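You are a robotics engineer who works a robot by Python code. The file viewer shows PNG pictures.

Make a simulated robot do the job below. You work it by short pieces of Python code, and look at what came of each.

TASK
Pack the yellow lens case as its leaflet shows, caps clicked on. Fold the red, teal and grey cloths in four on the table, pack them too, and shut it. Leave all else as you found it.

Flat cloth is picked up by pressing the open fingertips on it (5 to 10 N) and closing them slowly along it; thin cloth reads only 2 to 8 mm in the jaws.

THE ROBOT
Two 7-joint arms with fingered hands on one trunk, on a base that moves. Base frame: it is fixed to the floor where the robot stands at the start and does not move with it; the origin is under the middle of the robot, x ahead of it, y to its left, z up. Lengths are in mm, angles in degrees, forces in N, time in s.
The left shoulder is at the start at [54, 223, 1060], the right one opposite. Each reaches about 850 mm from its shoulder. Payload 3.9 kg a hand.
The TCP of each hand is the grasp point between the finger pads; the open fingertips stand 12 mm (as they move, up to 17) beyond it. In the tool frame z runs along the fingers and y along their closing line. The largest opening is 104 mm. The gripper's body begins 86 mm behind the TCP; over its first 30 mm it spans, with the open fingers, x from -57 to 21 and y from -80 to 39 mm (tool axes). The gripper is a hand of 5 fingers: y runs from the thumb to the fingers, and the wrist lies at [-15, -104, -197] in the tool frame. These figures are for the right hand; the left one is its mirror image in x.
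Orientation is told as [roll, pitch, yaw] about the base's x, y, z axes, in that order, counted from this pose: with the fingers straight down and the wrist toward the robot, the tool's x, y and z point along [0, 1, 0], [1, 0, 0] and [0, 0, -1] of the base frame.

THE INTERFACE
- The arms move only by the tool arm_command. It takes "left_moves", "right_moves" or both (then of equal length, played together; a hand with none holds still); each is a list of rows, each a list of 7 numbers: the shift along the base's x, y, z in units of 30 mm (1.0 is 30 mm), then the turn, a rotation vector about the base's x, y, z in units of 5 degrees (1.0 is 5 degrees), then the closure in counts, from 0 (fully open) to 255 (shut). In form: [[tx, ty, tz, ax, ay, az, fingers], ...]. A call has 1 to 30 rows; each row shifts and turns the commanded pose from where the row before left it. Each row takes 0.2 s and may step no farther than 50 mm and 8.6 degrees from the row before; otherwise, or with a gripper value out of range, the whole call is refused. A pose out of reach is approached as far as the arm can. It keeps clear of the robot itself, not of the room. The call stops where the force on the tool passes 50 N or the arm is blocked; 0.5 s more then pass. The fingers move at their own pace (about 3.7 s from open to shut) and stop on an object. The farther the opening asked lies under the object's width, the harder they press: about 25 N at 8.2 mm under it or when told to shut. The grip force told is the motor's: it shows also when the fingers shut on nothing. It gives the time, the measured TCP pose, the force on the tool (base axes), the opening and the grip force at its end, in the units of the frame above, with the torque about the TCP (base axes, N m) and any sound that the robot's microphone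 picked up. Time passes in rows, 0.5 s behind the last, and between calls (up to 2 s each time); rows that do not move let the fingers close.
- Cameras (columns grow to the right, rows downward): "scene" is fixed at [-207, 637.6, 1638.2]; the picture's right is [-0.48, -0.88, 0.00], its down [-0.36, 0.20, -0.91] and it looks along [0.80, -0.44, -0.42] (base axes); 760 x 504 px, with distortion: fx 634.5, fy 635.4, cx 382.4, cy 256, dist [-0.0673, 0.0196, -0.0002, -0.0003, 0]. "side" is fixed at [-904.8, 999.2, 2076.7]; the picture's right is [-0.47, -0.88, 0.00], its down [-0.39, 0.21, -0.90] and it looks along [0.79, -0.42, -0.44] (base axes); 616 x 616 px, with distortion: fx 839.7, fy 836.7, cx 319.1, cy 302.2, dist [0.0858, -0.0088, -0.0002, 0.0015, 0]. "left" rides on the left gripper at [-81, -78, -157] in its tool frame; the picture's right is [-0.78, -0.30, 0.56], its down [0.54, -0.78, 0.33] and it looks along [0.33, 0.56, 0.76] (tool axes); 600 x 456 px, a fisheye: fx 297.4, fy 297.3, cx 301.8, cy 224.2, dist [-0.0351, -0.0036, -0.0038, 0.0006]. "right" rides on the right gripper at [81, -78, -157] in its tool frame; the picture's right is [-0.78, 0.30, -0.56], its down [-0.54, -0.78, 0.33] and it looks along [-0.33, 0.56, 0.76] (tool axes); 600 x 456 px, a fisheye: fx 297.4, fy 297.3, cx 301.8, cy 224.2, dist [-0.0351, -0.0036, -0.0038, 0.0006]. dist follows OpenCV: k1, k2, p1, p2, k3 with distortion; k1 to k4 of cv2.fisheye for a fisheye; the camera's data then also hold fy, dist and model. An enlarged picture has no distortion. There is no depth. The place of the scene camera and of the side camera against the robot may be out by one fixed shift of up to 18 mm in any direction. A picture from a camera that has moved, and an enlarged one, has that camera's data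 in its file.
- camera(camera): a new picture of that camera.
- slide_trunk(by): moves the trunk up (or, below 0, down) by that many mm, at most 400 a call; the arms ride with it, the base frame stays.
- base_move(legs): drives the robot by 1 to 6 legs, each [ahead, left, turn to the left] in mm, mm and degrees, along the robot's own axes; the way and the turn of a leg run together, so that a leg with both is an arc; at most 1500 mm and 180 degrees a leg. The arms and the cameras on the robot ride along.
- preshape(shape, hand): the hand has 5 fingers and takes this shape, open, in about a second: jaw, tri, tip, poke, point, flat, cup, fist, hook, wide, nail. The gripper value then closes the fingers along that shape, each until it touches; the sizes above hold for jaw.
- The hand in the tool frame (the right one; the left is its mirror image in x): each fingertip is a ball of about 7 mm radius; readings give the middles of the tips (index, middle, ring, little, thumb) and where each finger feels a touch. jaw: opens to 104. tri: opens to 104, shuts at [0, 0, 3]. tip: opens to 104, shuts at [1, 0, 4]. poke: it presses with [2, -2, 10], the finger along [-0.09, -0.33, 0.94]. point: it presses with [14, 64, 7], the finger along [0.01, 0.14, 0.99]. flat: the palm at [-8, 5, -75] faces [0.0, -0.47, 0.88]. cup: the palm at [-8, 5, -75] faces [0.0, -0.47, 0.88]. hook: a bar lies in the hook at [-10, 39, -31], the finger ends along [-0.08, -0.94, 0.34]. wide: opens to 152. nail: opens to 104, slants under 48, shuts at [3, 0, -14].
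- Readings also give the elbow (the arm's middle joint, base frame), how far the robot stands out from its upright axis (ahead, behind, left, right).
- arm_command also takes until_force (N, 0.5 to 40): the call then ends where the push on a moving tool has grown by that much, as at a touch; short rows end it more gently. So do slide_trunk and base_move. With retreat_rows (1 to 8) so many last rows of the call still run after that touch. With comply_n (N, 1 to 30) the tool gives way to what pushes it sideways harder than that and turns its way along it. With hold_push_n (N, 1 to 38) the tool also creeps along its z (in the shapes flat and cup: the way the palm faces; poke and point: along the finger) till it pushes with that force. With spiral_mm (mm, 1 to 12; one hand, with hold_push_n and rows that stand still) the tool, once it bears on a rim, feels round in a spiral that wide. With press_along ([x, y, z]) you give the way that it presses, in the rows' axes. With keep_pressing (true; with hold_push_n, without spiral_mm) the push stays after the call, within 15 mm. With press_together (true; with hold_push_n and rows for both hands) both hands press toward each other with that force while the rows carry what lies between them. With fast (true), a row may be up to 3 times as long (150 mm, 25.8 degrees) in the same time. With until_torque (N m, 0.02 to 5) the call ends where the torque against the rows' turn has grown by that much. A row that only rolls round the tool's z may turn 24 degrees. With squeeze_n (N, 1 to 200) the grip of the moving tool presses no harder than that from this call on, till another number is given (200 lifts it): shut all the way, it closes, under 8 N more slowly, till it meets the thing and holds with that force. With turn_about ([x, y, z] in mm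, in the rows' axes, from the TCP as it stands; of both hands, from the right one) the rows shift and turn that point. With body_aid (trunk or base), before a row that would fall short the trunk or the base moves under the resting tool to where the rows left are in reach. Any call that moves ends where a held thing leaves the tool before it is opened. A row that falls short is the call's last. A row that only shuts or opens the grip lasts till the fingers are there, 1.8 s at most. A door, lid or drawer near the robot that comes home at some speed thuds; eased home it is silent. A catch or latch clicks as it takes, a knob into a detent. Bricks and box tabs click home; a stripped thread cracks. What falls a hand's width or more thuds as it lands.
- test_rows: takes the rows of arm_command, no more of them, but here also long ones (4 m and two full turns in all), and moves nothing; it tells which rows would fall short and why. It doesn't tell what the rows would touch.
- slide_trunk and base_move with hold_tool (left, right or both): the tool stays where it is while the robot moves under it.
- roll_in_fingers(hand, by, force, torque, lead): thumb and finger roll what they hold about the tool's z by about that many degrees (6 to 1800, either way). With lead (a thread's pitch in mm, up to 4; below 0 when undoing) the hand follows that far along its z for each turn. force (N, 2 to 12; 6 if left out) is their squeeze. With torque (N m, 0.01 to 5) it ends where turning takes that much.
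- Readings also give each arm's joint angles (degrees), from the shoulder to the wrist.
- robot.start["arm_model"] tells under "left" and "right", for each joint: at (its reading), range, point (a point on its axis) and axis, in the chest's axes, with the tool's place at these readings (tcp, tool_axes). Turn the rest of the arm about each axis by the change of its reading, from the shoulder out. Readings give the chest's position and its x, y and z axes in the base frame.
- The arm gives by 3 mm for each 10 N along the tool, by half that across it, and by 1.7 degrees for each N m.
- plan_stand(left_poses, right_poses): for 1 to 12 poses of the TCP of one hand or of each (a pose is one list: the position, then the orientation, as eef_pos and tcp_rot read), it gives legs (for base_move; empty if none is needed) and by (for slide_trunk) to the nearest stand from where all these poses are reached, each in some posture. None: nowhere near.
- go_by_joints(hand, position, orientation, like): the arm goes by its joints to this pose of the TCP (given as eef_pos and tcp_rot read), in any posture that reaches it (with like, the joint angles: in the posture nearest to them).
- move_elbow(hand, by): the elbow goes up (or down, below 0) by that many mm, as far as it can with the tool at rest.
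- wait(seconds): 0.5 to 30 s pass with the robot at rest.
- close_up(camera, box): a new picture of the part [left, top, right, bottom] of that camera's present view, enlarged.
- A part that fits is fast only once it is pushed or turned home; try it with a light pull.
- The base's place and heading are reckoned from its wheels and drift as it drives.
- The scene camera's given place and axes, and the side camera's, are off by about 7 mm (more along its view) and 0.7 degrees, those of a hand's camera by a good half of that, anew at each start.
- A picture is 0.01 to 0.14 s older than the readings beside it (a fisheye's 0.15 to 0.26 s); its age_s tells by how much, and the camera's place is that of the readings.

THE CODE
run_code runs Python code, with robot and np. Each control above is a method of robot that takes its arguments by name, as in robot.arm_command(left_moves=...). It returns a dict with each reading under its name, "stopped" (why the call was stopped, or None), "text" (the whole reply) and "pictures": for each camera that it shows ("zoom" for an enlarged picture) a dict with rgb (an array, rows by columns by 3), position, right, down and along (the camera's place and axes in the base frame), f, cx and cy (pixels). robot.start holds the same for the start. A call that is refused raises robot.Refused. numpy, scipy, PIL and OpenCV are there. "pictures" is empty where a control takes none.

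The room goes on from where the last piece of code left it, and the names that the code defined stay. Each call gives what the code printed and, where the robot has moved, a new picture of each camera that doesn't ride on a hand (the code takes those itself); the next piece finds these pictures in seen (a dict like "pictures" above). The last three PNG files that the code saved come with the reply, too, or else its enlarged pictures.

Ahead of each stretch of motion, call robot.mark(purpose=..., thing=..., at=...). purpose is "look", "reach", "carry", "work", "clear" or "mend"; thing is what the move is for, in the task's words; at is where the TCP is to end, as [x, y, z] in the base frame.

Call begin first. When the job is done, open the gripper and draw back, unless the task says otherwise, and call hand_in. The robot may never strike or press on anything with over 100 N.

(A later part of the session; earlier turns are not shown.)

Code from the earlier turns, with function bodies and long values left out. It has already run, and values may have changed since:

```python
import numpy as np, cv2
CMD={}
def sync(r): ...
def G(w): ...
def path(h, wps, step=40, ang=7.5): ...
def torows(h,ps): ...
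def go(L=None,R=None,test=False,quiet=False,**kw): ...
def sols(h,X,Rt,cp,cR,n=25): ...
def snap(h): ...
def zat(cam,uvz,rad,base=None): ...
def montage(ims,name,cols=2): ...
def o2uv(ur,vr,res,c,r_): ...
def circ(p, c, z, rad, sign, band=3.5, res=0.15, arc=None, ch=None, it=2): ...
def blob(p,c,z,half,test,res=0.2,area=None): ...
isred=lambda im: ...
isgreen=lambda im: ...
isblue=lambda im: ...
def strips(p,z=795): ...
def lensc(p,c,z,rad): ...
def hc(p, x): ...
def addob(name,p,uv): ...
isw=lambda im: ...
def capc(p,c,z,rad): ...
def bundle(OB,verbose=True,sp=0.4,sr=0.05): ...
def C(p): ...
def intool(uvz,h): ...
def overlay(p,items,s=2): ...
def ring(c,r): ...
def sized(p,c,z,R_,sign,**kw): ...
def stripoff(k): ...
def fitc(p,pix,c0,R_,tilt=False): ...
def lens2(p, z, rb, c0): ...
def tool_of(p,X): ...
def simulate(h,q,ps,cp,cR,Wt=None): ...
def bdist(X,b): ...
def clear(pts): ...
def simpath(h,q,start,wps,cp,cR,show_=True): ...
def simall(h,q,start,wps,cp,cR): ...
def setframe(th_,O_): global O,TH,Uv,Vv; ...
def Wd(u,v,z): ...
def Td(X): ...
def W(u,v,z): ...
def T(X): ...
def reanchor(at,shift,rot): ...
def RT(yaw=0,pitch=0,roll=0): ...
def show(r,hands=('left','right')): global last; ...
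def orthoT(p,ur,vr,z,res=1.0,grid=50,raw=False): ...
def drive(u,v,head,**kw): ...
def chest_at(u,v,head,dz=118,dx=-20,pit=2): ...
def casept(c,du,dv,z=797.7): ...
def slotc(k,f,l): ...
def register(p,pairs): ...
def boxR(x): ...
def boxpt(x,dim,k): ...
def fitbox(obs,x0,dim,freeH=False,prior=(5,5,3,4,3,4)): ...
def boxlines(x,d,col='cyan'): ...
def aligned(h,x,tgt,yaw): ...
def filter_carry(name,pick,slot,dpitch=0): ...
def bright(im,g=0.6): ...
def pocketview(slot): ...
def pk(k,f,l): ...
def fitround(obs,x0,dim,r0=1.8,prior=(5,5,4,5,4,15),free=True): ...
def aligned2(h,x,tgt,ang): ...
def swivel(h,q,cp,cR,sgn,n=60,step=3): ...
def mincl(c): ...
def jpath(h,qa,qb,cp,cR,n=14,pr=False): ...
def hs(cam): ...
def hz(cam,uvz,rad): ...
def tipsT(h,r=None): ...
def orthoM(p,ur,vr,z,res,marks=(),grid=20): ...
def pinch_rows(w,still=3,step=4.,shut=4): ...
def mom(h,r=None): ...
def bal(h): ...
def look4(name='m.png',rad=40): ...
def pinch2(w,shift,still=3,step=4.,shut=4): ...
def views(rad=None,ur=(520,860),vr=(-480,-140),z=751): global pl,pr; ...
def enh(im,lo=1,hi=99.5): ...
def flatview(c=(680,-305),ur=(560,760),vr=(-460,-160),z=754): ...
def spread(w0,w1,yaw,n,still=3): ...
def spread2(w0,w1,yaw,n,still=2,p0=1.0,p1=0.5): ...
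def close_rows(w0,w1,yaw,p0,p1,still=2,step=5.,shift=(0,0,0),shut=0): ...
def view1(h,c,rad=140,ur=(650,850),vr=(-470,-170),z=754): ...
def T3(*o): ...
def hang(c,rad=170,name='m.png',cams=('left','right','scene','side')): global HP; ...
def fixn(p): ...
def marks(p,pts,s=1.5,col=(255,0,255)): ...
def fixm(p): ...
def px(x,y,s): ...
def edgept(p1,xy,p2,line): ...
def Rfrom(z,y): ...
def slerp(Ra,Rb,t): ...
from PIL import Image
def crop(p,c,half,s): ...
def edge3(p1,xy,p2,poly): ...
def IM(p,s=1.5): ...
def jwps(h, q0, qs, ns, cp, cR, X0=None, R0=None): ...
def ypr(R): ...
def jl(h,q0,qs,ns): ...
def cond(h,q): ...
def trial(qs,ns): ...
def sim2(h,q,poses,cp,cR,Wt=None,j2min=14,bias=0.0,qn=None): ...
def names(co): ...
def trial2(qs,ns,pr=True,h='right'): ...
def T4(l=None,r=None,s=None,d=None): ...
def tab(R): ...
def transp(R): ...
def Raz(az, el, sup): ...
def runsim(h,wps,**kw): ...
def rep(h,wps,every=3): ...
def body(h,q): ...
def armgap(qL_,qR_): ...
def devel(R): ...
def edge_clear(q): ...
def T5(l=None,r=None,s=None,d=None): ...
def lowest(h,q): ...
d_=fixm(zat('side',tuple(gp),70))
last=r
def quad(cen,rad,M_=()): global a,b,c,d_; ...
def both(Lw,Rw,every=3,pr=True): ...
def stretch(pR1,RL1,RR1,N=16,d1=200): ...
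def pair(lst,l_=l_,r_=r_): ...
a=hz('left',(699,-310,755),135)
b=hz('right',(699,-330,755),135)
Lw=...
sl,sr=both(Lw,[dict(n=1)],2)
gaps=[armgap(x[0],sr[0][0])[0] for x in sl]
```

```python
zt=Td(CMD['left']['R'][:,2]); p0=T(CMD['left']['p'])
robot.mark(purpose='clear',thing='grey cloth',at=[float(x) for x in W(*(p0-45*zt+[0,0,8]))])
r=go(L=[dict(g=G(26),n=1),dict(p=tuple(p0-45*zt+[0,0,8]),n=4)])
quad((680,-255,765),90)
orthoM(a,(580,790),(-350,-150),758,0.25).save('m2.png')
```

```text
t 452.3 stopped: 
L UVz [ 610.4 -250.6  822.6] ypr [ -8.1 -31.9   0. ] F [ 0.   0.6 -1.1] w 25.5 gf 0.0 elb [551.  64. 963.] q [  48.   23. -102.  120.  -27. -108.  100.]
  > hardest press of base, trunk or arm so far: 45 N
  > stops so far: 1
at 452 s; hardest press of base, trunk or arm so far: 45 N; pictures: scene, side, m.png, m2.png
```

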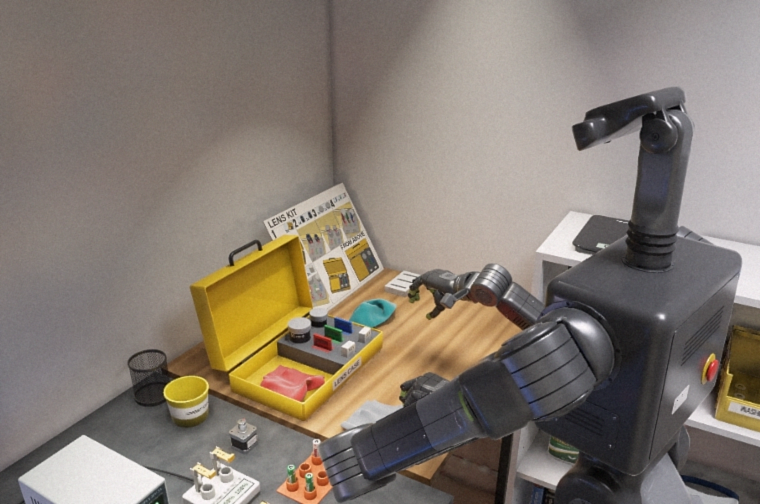

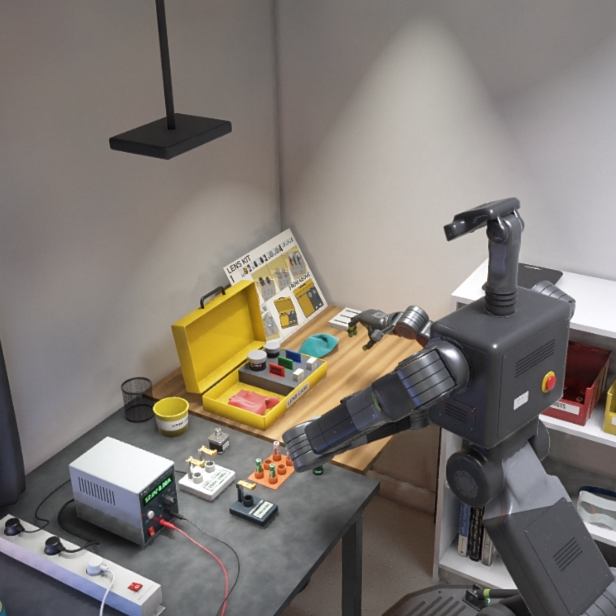

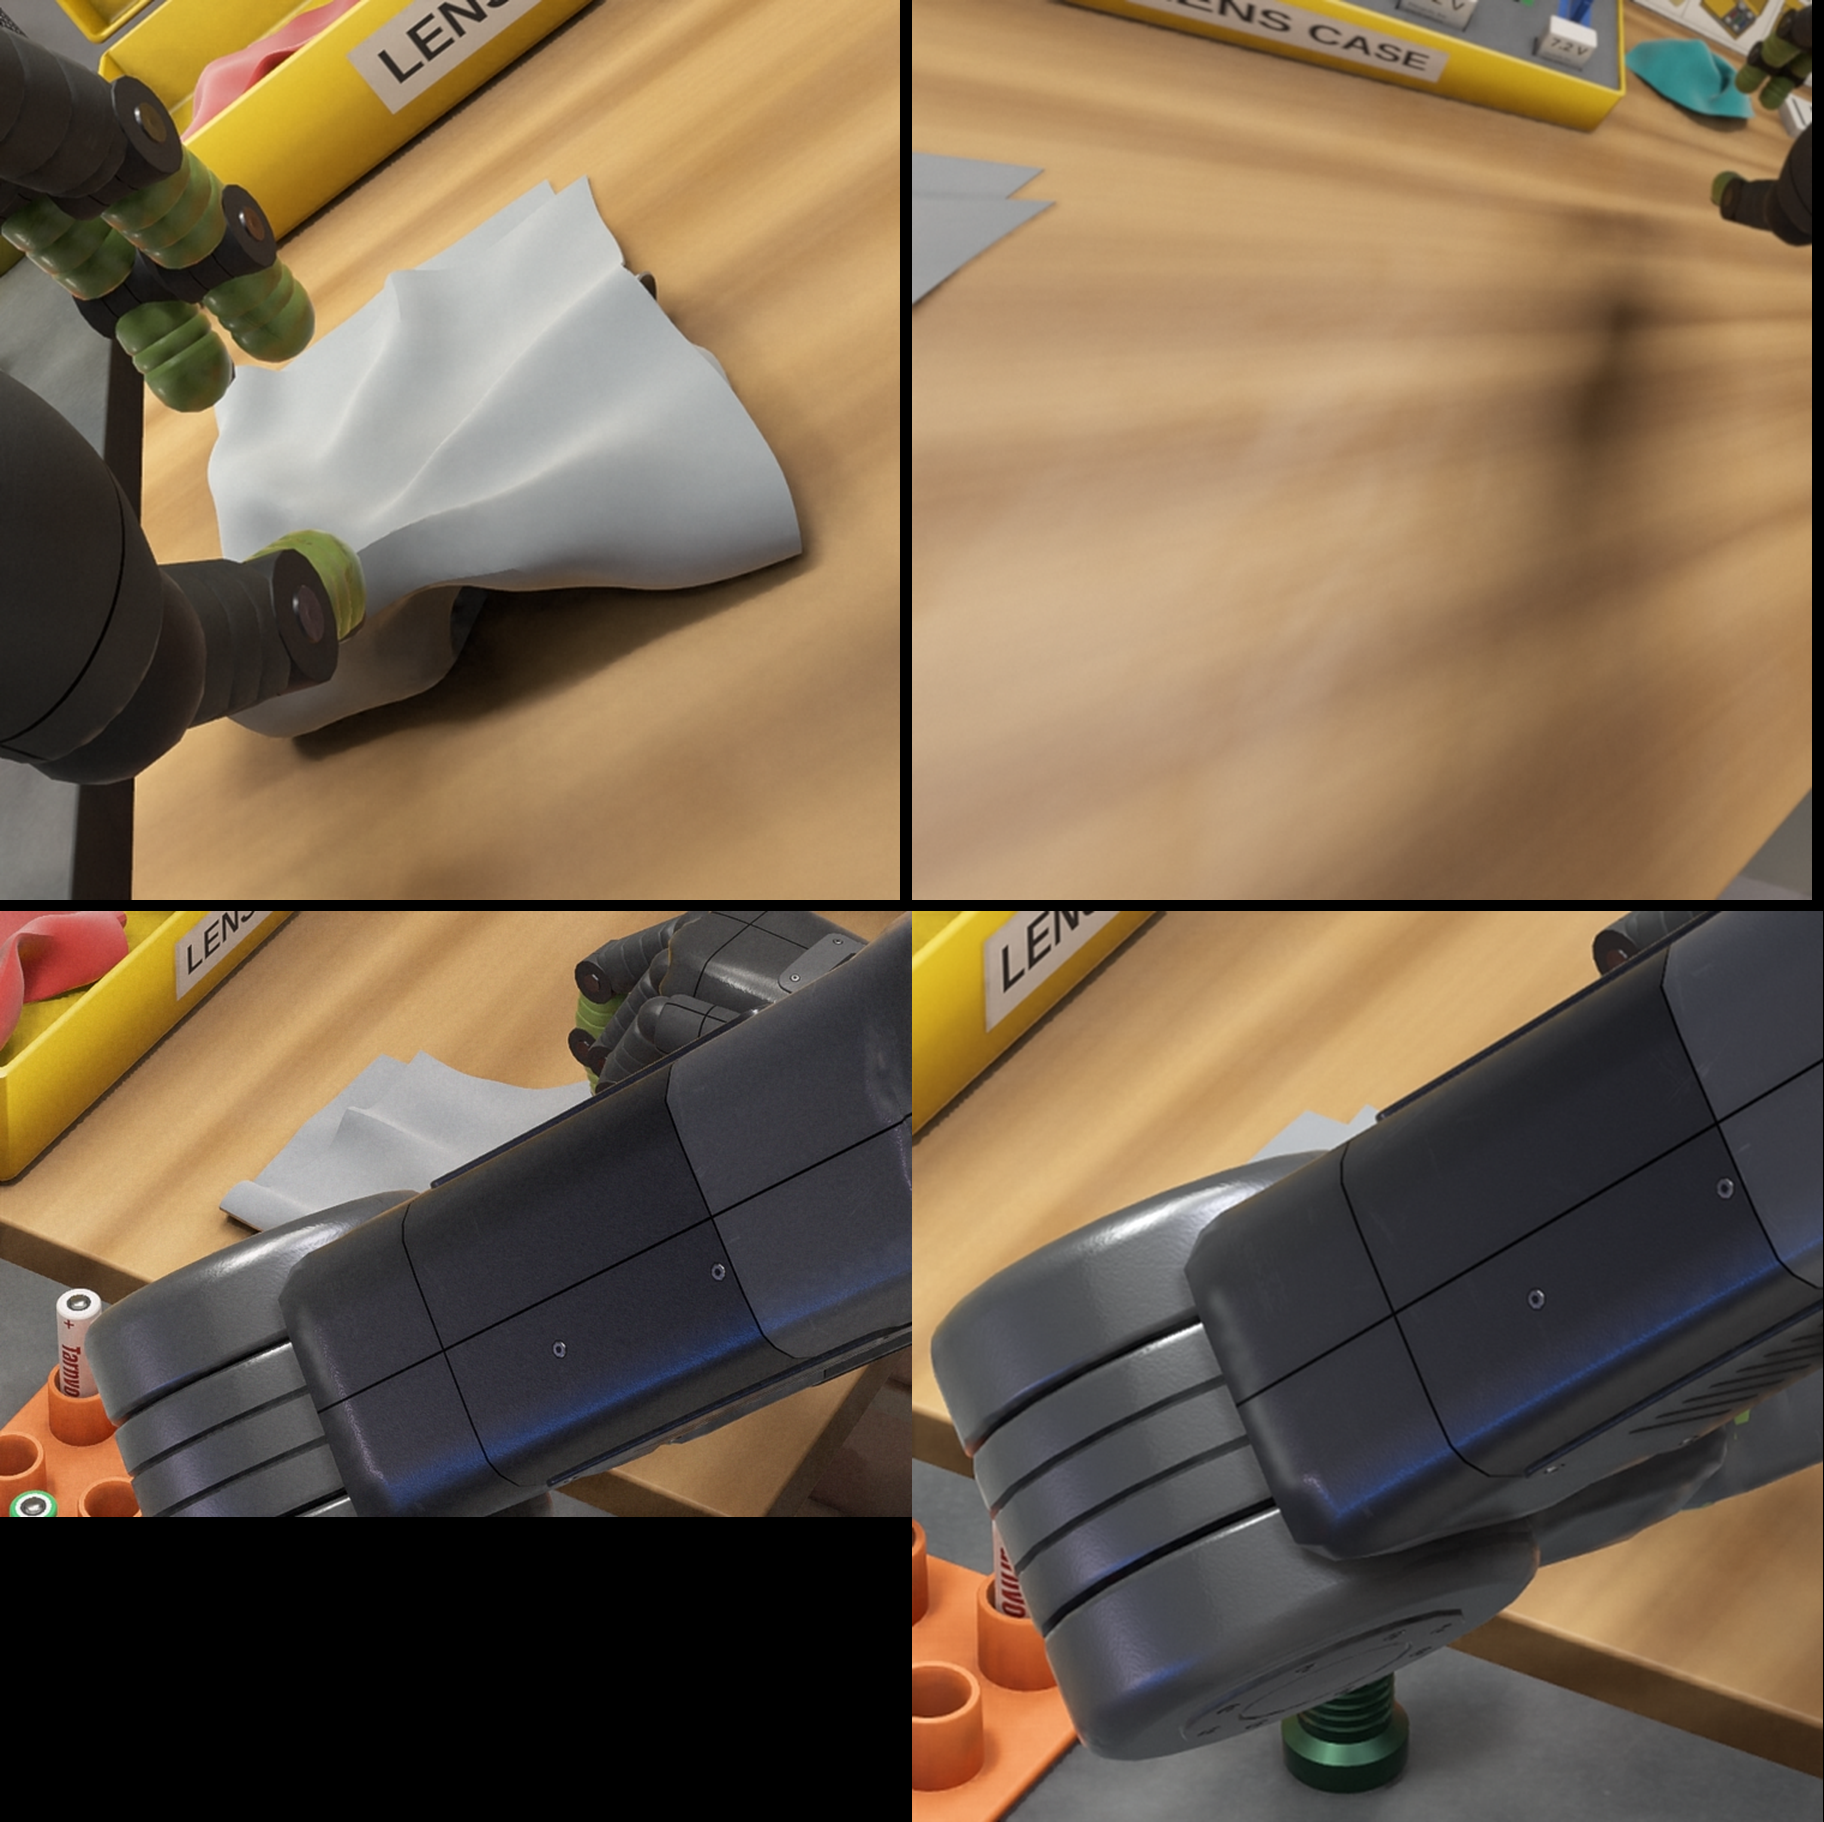

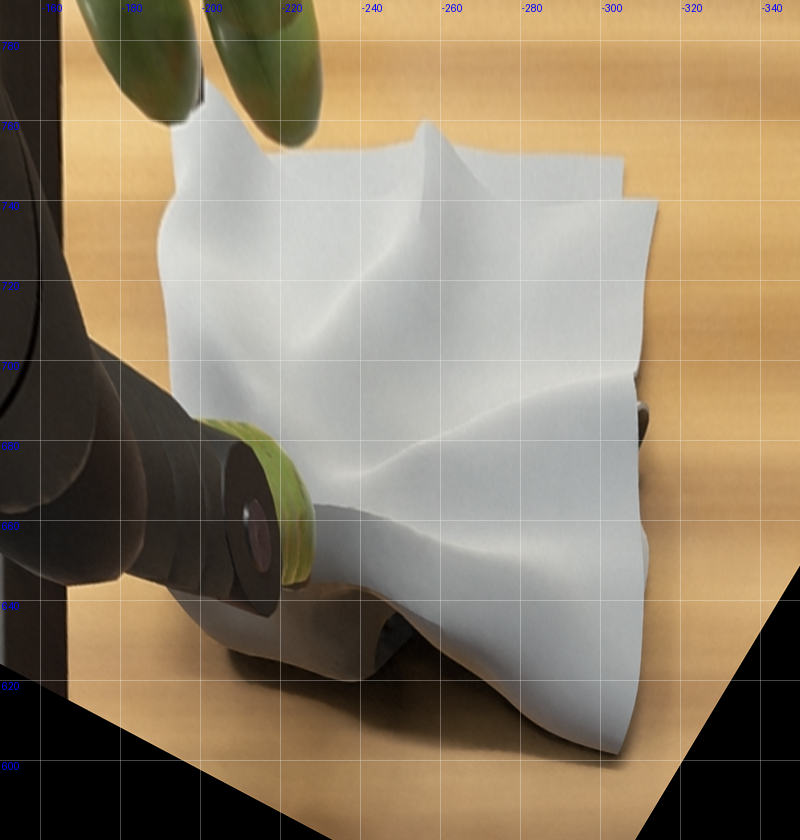

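```python
a=hz('left',(690,-308,756),40); a2=hz('left',(630,-255,762),45); c=fixm(zat('scene',(740,-230,756),60)); b=hs('right')
montage([IM(a),Image.fromarray(bright(a2['rgb'],0.55)).resize((900,900)) if isinstance(bright(a2['rgb'],0.55),np.ndarray) else bright(a2['rgb'],0.55).resize((900,900)),IM(c,1.2),IM(b,1.5)],'m.png')
```

```text
at 452 s; hardest press of base, trunk or arm so far: 45 N; pictures: m.png
```

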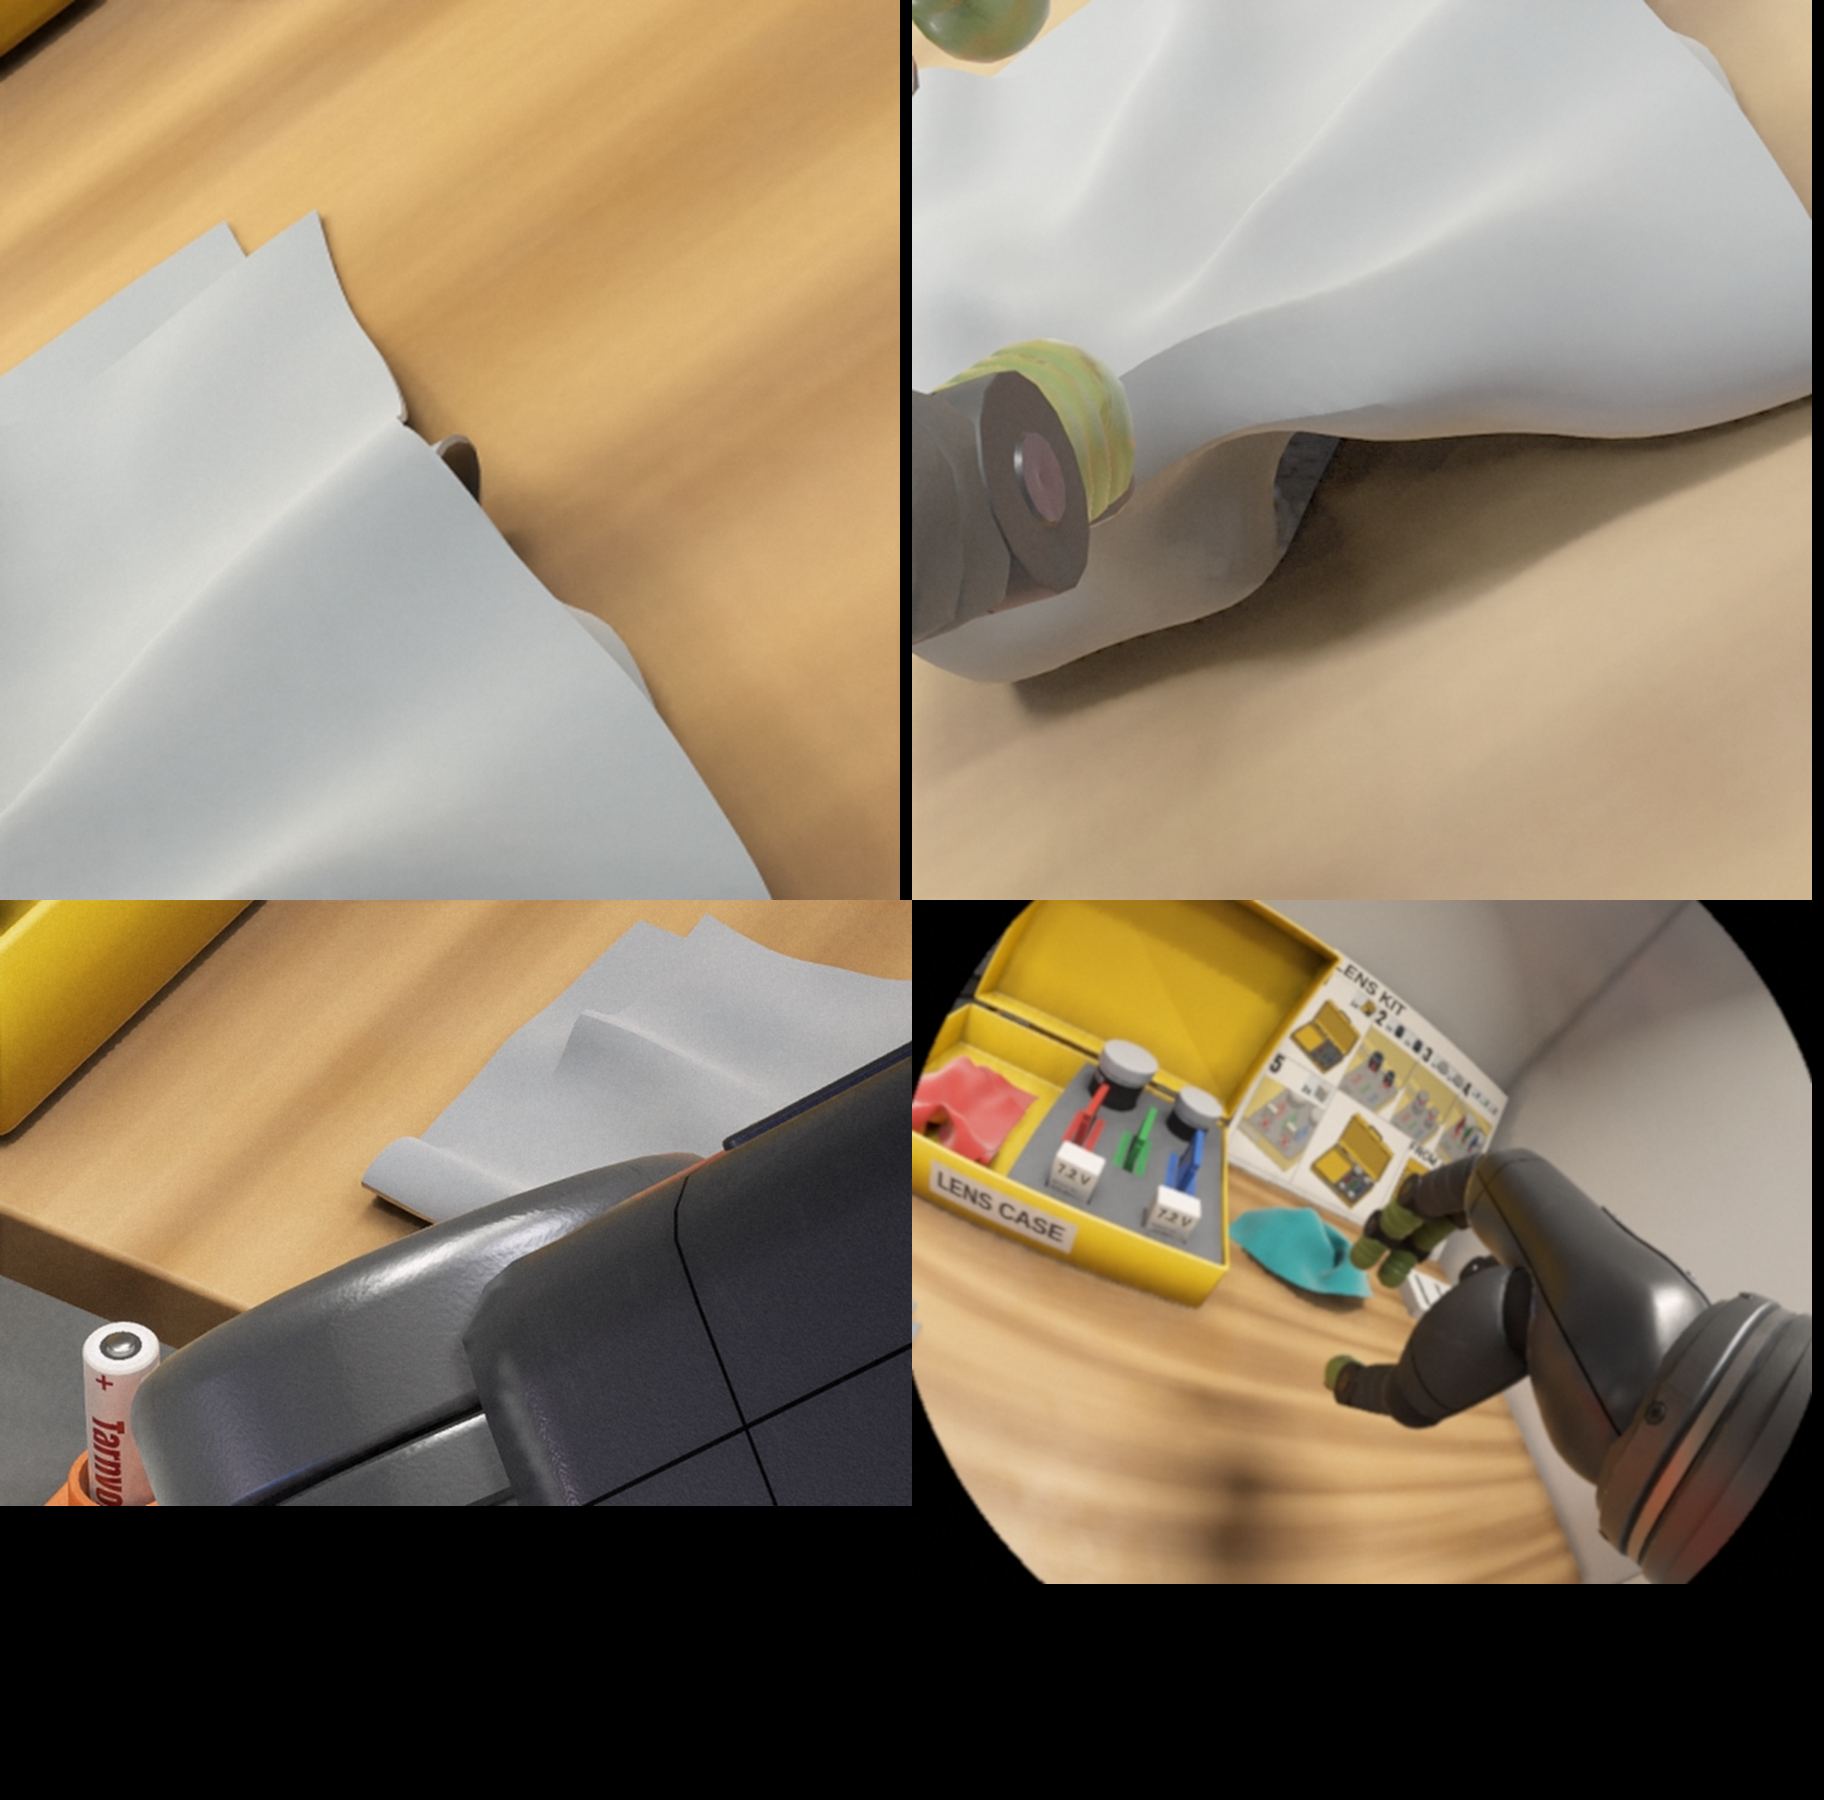

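```python
robot.mark(purpose='mend',thing='grey cloth',at=[float(x) for x in W(633,-253,774)])
gp=np.array([634,-253,774.])
r=go(L=[dict(p=tuple(gp-16*zt),g=G(28),n=3),dict(p=tuple(gp),g=G(26),n=3),dict(g=255,n=3)],squeeze_n=20)
print(last['left_fingertips'])
a=hz('left',tuple(gp),60); IM(a).save('m.png')
```

```text
t 456.4 stopped: 
L UVz [ 632.7 -252.2  771.3] ypr [ -8.1 -31.9   0.1] F [-0.   0.7 -0.1] w 0.0 gf 19.8 elb [544.  67. 956.] q [  46.   23. -104.  110.  -28.  -99.  105.]
  > hardest press of base, trunk or arm so far: 45 N
  > stops so far: 1
[[-9.1, -1.7, 3.3], [8.3, 2.6, 4.0], [23.7, -5.9, -63.4], [35.5, -6.7, -68.6], [1.8, -9.5, 5.6]]
at 456 s; hardest press of base, trunk or arm so far: 45 N; pictures: scene, side, m.png
```

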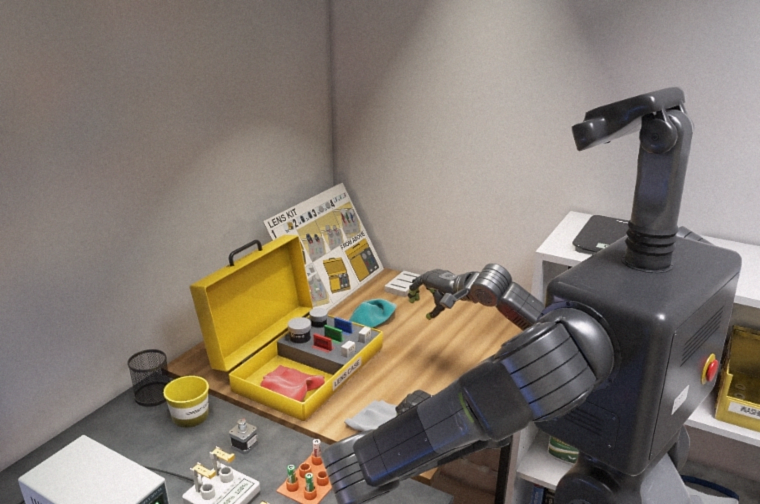

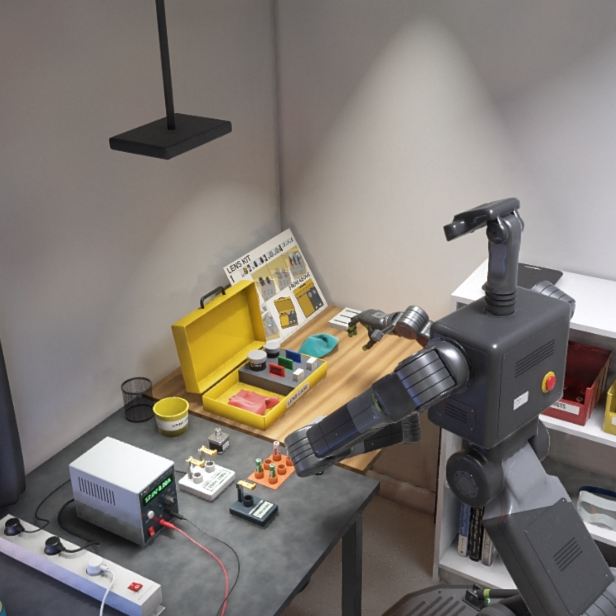

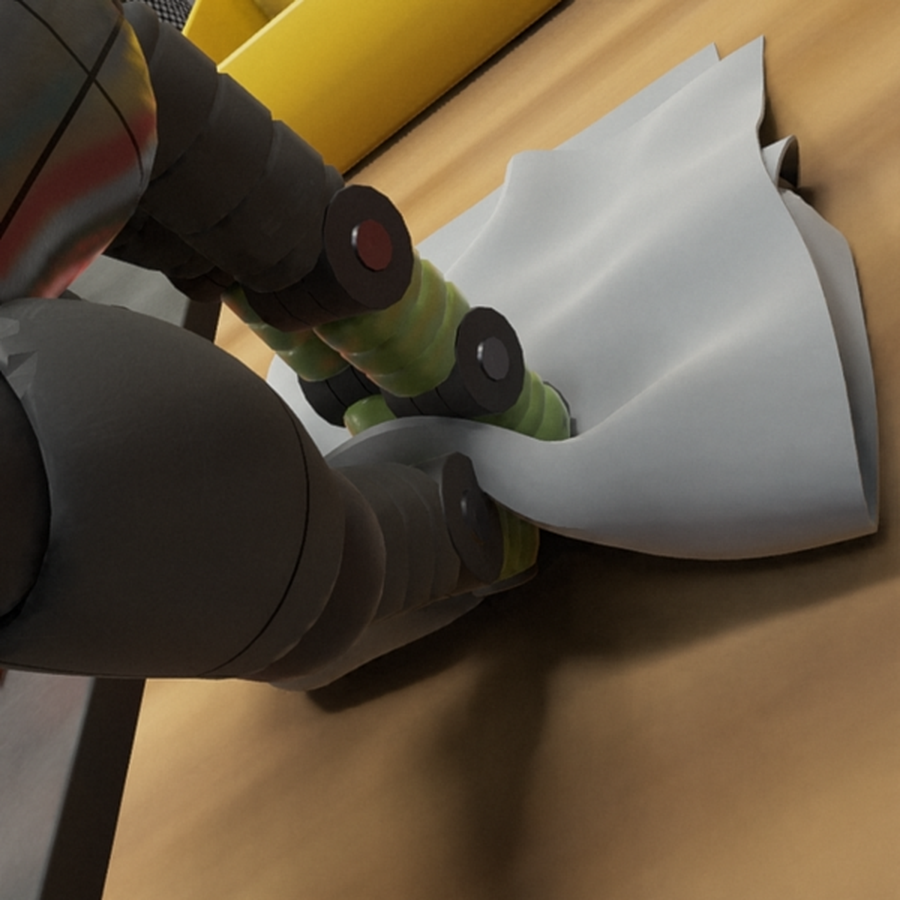

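```python
Lw=[dict(p=(640,-254,815),R=RT(-8,-24),n=4),dict(p=(640,-254,870),R=RT(-8,-10),n=4),dict(p=(632,-254,897),R=RT(-8,0),n=3)]
sl,sr=both(Lw,[dict(n=1)],2)
gaps=[armgap(x[0],sr[0][0])[0] for x in sl]
t_=go(L=Lw,test=True)
if min(gaps)>=25 and 'every row is in reach' in t_['text']:
    r=go(L=Lw)
    quad((635,-254,840),100)
```

```text
1 L [ 637 -254  794] [  49   24 -100  114  -21  -99  102] R [ 740 -520  890] [ 19  11 -17 107  -8 -60  25] elbR [ 290 -505  879] d 301 114 shelf 70 err 0.00 0.00
3 L [ 640 -254  815] [  51   25  -96  118  -14 -100   98] R [ 740 -520  890] [ 19  11 -17 107  -8 -60  25] elbR [ 290 -505  879] d 294 104 shelf 70 err 0.00 0.00
5 L [ 640 -254  842] [  54   26  -90  122   -2 -101   94] R [ 740 -520  890] [ 19  11 -17 107  -8 -60  25] elbR [ 290 -505  879] d 288 92 shelf 70 err 0.00 0.00
7 L [ 640 -254  870] [  56   26  -83  124   11 -104   90] R [ 740 -520  890] [ 19  11 -17 107  -8 -60  25] elbR [ 290 -505  879] d 285 87 shelf 70 err 0.00 0.00
9 L [ 635 -254  888] [  58   25  -77  124   21 -106   87] R [ 740 -520  890] [ 19  11 -17 107  -8 -60  25] elbR [ 290 -505  879] d 286 85 shelf 70 err 0.00 0.00
10 L [ 632 -254  897] [  59   25  -74  123   26 -107   86] R [ 740 -520  890] [ 19  11 -17 107  -8 -60  25] elbR [ 290 -505  879] d 287 86 shelf 70 err 0.00 0.00
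11 rows: every row is in reach
left fingertips at the last pose, as now bent (base frame): [[676.0, 98.0, 891.0], [673.0, 115.0, 890.0], [658.0, 127.0, 958.0], [652.0, 137.0, 963.0], [663.0, 105.0, 889.0]]
t 459.0 stopped: 
L UVz [ 630.6 -253.7  894.3] ypr [-8.2 -0.1 -0.2] F [0.2 0.1 0. ] w 0.0 gf 19.9 elb [ 591.   64. 1017.] q [  59.   25.  -75.  124.   26. -107.   86.]
  > hardest press of base, trunk or arm so far: 45 N
  > stops so far: 1
Traceback (most recent call last):
  File "code201", line 5, in quad
    c=fixm(zat('scene',cen,rad*1.15)); d_=fixm(zat('side',cen,rad*1.15)); a=hz('left',cen,rad); b=hz('right',cen,rad)
                                                                                                  ~~^^^^^^^^^^^^^^^^^
  File "code97", line 5, in hz
    p=zat(cam,uvz,rad); p['cam']=cam; p['tR']=rpy2R(last[cam+'_tcp_rot']); return C(p)
  File "code17", line 9, in zat
    p=zoom(cam,box); p['cam']=cam
  File "code2", line 2, in zoom
    r=robot.close_up(camera=cam,box=box); p=r['pictures']['zoom']
Refused: -6 is not a number from 0 to 600
at 460 s; hardest press of base, trunk or arm so far: 45 N; pictures: scene, side, 1139_zoom.png, 1141_zoom.png, 1143_zoom.png
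```

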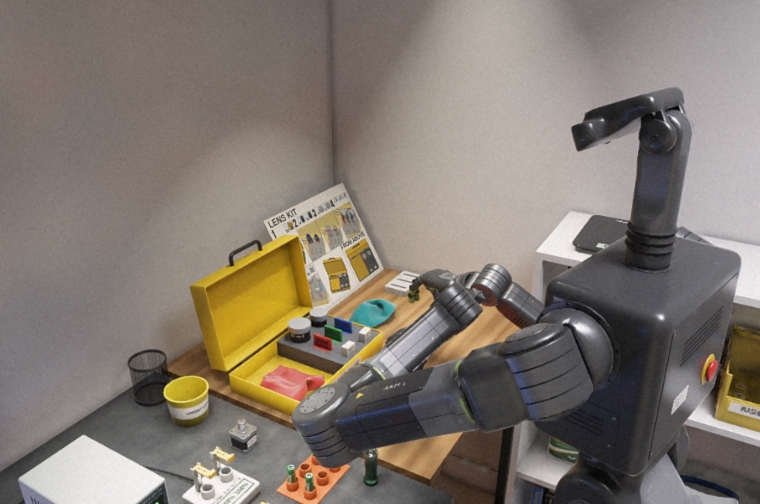

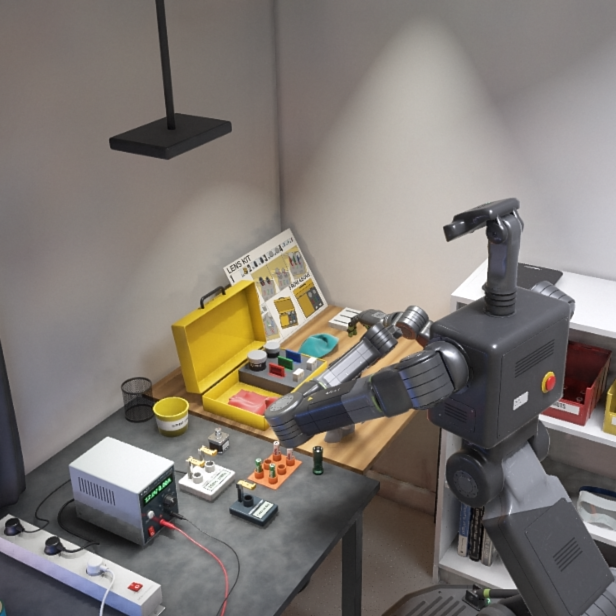

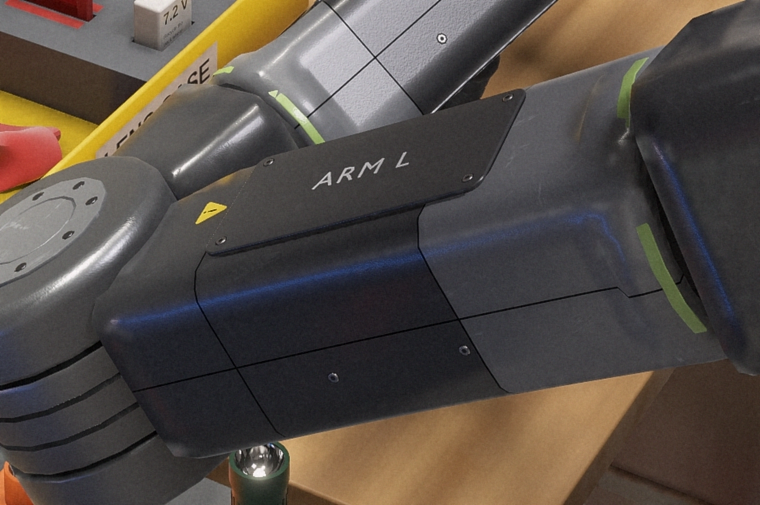

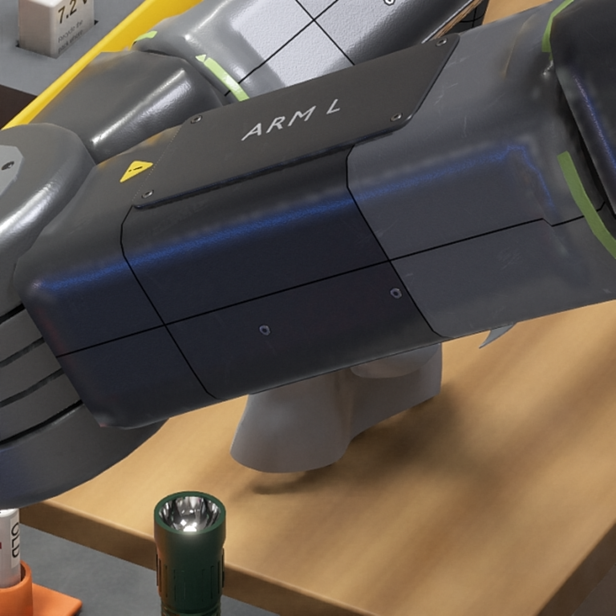

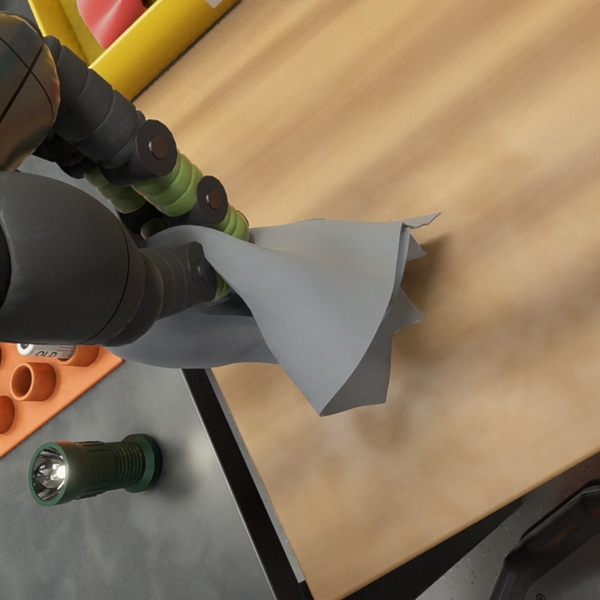

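```python
def quad(cen,rad,M_=()):
    global a,b,c,d_
    cen=tuple(float(x) for x in cen)
    c=fixm(zat('scene',cen,rad*1.15)); d_=fixm(zat('side',cen,rad*1.15))
    try: a=hz('left',cen,rad)
    except robot.Refused: a=hs('left')
    try: b=hz('right',cen,rad)
    except robot.Refused: b=hs('right')
    montage([marks(a,M_),marks(b,M_),marks(c,M_,1.2),marks(d_,M_,1.48)],'m.png')
a=hz('left',(625,-275,835),65); d_=fixm(zat('side',(630,-254,790),75))
montage([Image.fromarray(np.uint8(255*(a['rgb']/255.)**0.7)).resize((900,900),Image.LANCZOS),Image.fromarray(np.uint8(255*(d_['rgb']/255.)**0.7)).resize((900,900),Image.LANCZOS)],'m.png')
```

```text
at 460 s; hardest press of base, trunk or arm so far: 45 N; pictures: m.png
```

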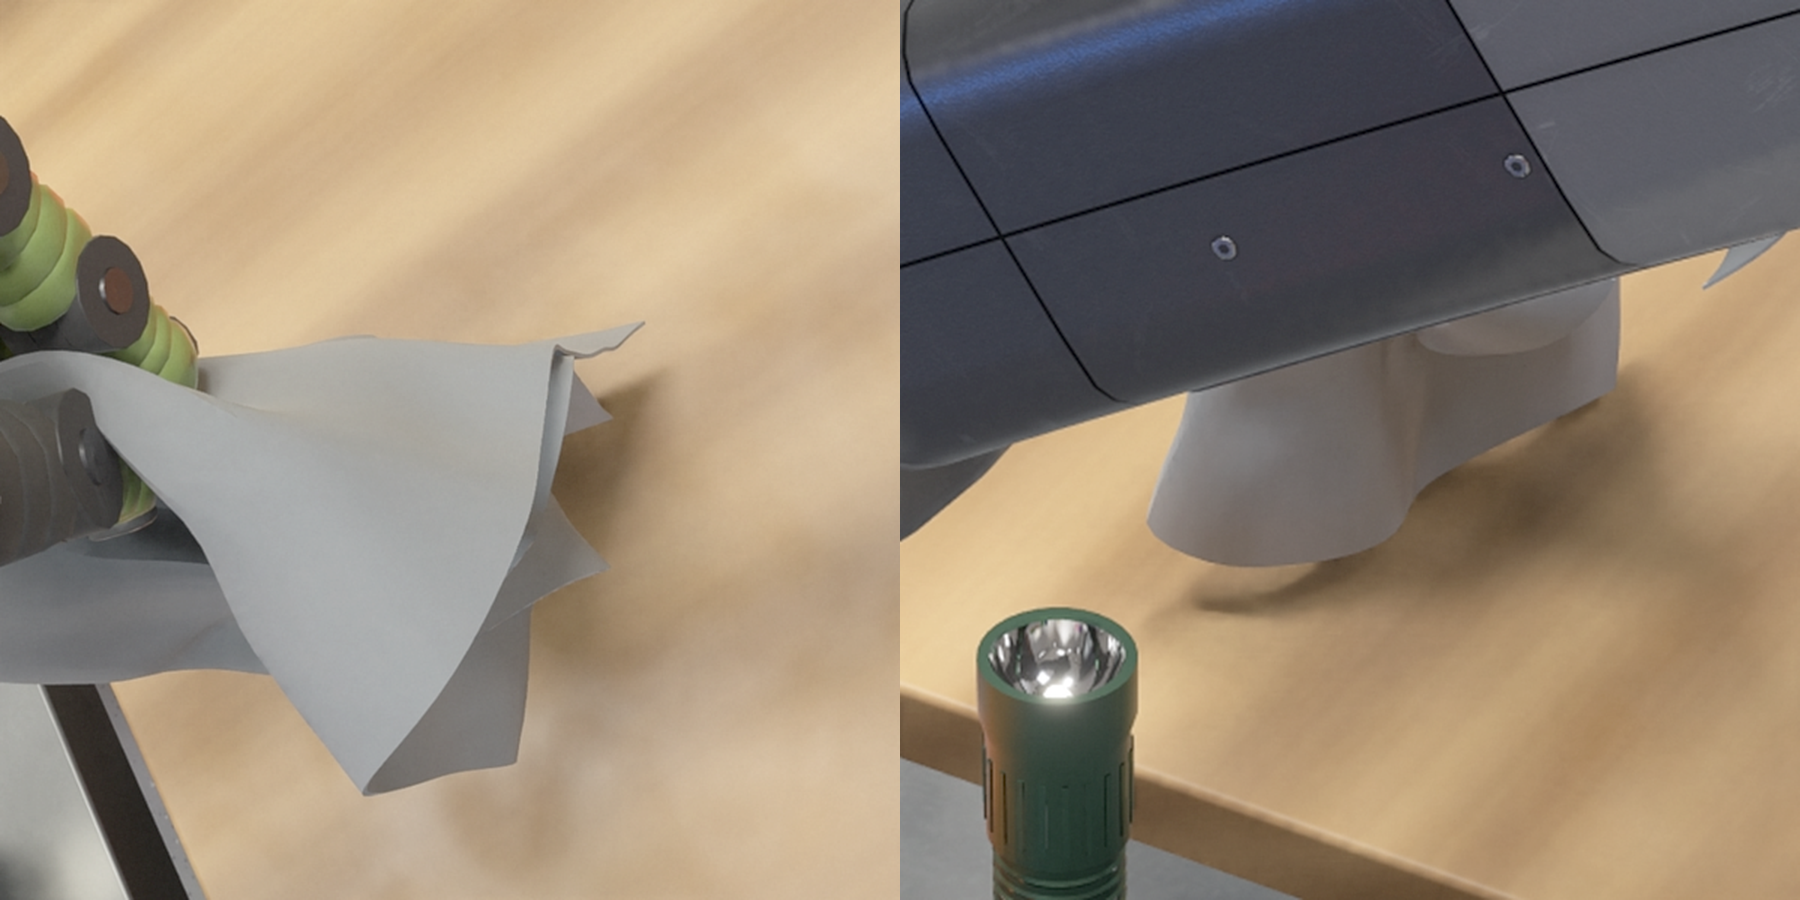

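```python
Lw=[dict(p=(660,-256,889),R=RT(-6,3),n=2),dict(p=(700,-258,870),R=RT(-5,6),n=3),dict(p=(732,-258,840),R=RT(-4,8),n=3),dict(p=(749,-258,808),R=RT(-4,8),n=3),dict(p=(756,-258,779),R=RT(-4,8),n=3)]
sl,sr=both(Lw,[dict(n=1)],3)
gaps=[armgap(x[0],sr[0][0])[0] for x in sl]; print(min(gaps))
t_=go(L=Lw,test=True)
if min(gaps)>=25 and 'every row is in reach' in t_['text']:
    r=go(L=Lw)
    quad((710,-256,765),100)
```

```text
2 L [ 673 -257  883] [  60   25  -71  113   30 -101   82] R [ 740 -520  890] [ 19  11 -17 108  -8 -60  25] elbR [ 291 -505  878] d 272 48 shelf 70 err 0.00 0.00
5 L [ 711 -258  860] [ 60  25 -71 103  32 -95  78] R [ 740 -520  890] [ 19  11 -17 108  -8 -60  25] elbR [ 291 -505  878] d 265 31 shelf 70 err 0.00 0.00
8 L [ 738 -258  829] [ 59  24 -71  95  32 -88  74] R [ 740 -520  890] [ 19  11 -17 108  -8 -60  25] elbR [ 291 -505  878] d 269 36 shelf 70 err 0.00 0.00
11 L [ 751 -258  798] [ 57  23 -72  89  30 -83  73] R [ 740 -520  890] [ 19  11 -17 108  -8 -60  25] elbR [ 291 -505  878] d 278 49 shelf 70 err 0.00 0.00
13 L [ 756 -258  779] [ 56  22 -73  86  29 -80  73] R [ 740 -520  890] [ 19  11 -17 108  -8 -60  25] elbR [ 291 -505  878] d 285 59 shelf 70 err 0.00 0.00
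30
14 rows: every row is in reach
left fingertips at the last pose, as now bent (base frame): [[784.0, 160.0, 773.0], [778.0, 179.0, 772.0], [773.0, 193.0, 842.0], [768.0, 204.0, 847.0], [770.0, 167.0, 774.0]]
t 463.3 stopped: 
L UVz [ 755.1 -257.8  775.7] ypr [-4.2  8.1 -0.4] F [-0.1  0.1  0.5] w 0.0 gf 20.0 elb [581.  51. 998.] q [ 55.  22. -72.  87.  28. -80.  73.]
  > hardest press of base, trunk or arm so far: 45 N
  > stops so far: 1
at 463 s; hardest press of base, trunk or arm so far: 45 N; pictures: scene, side, m.png
```

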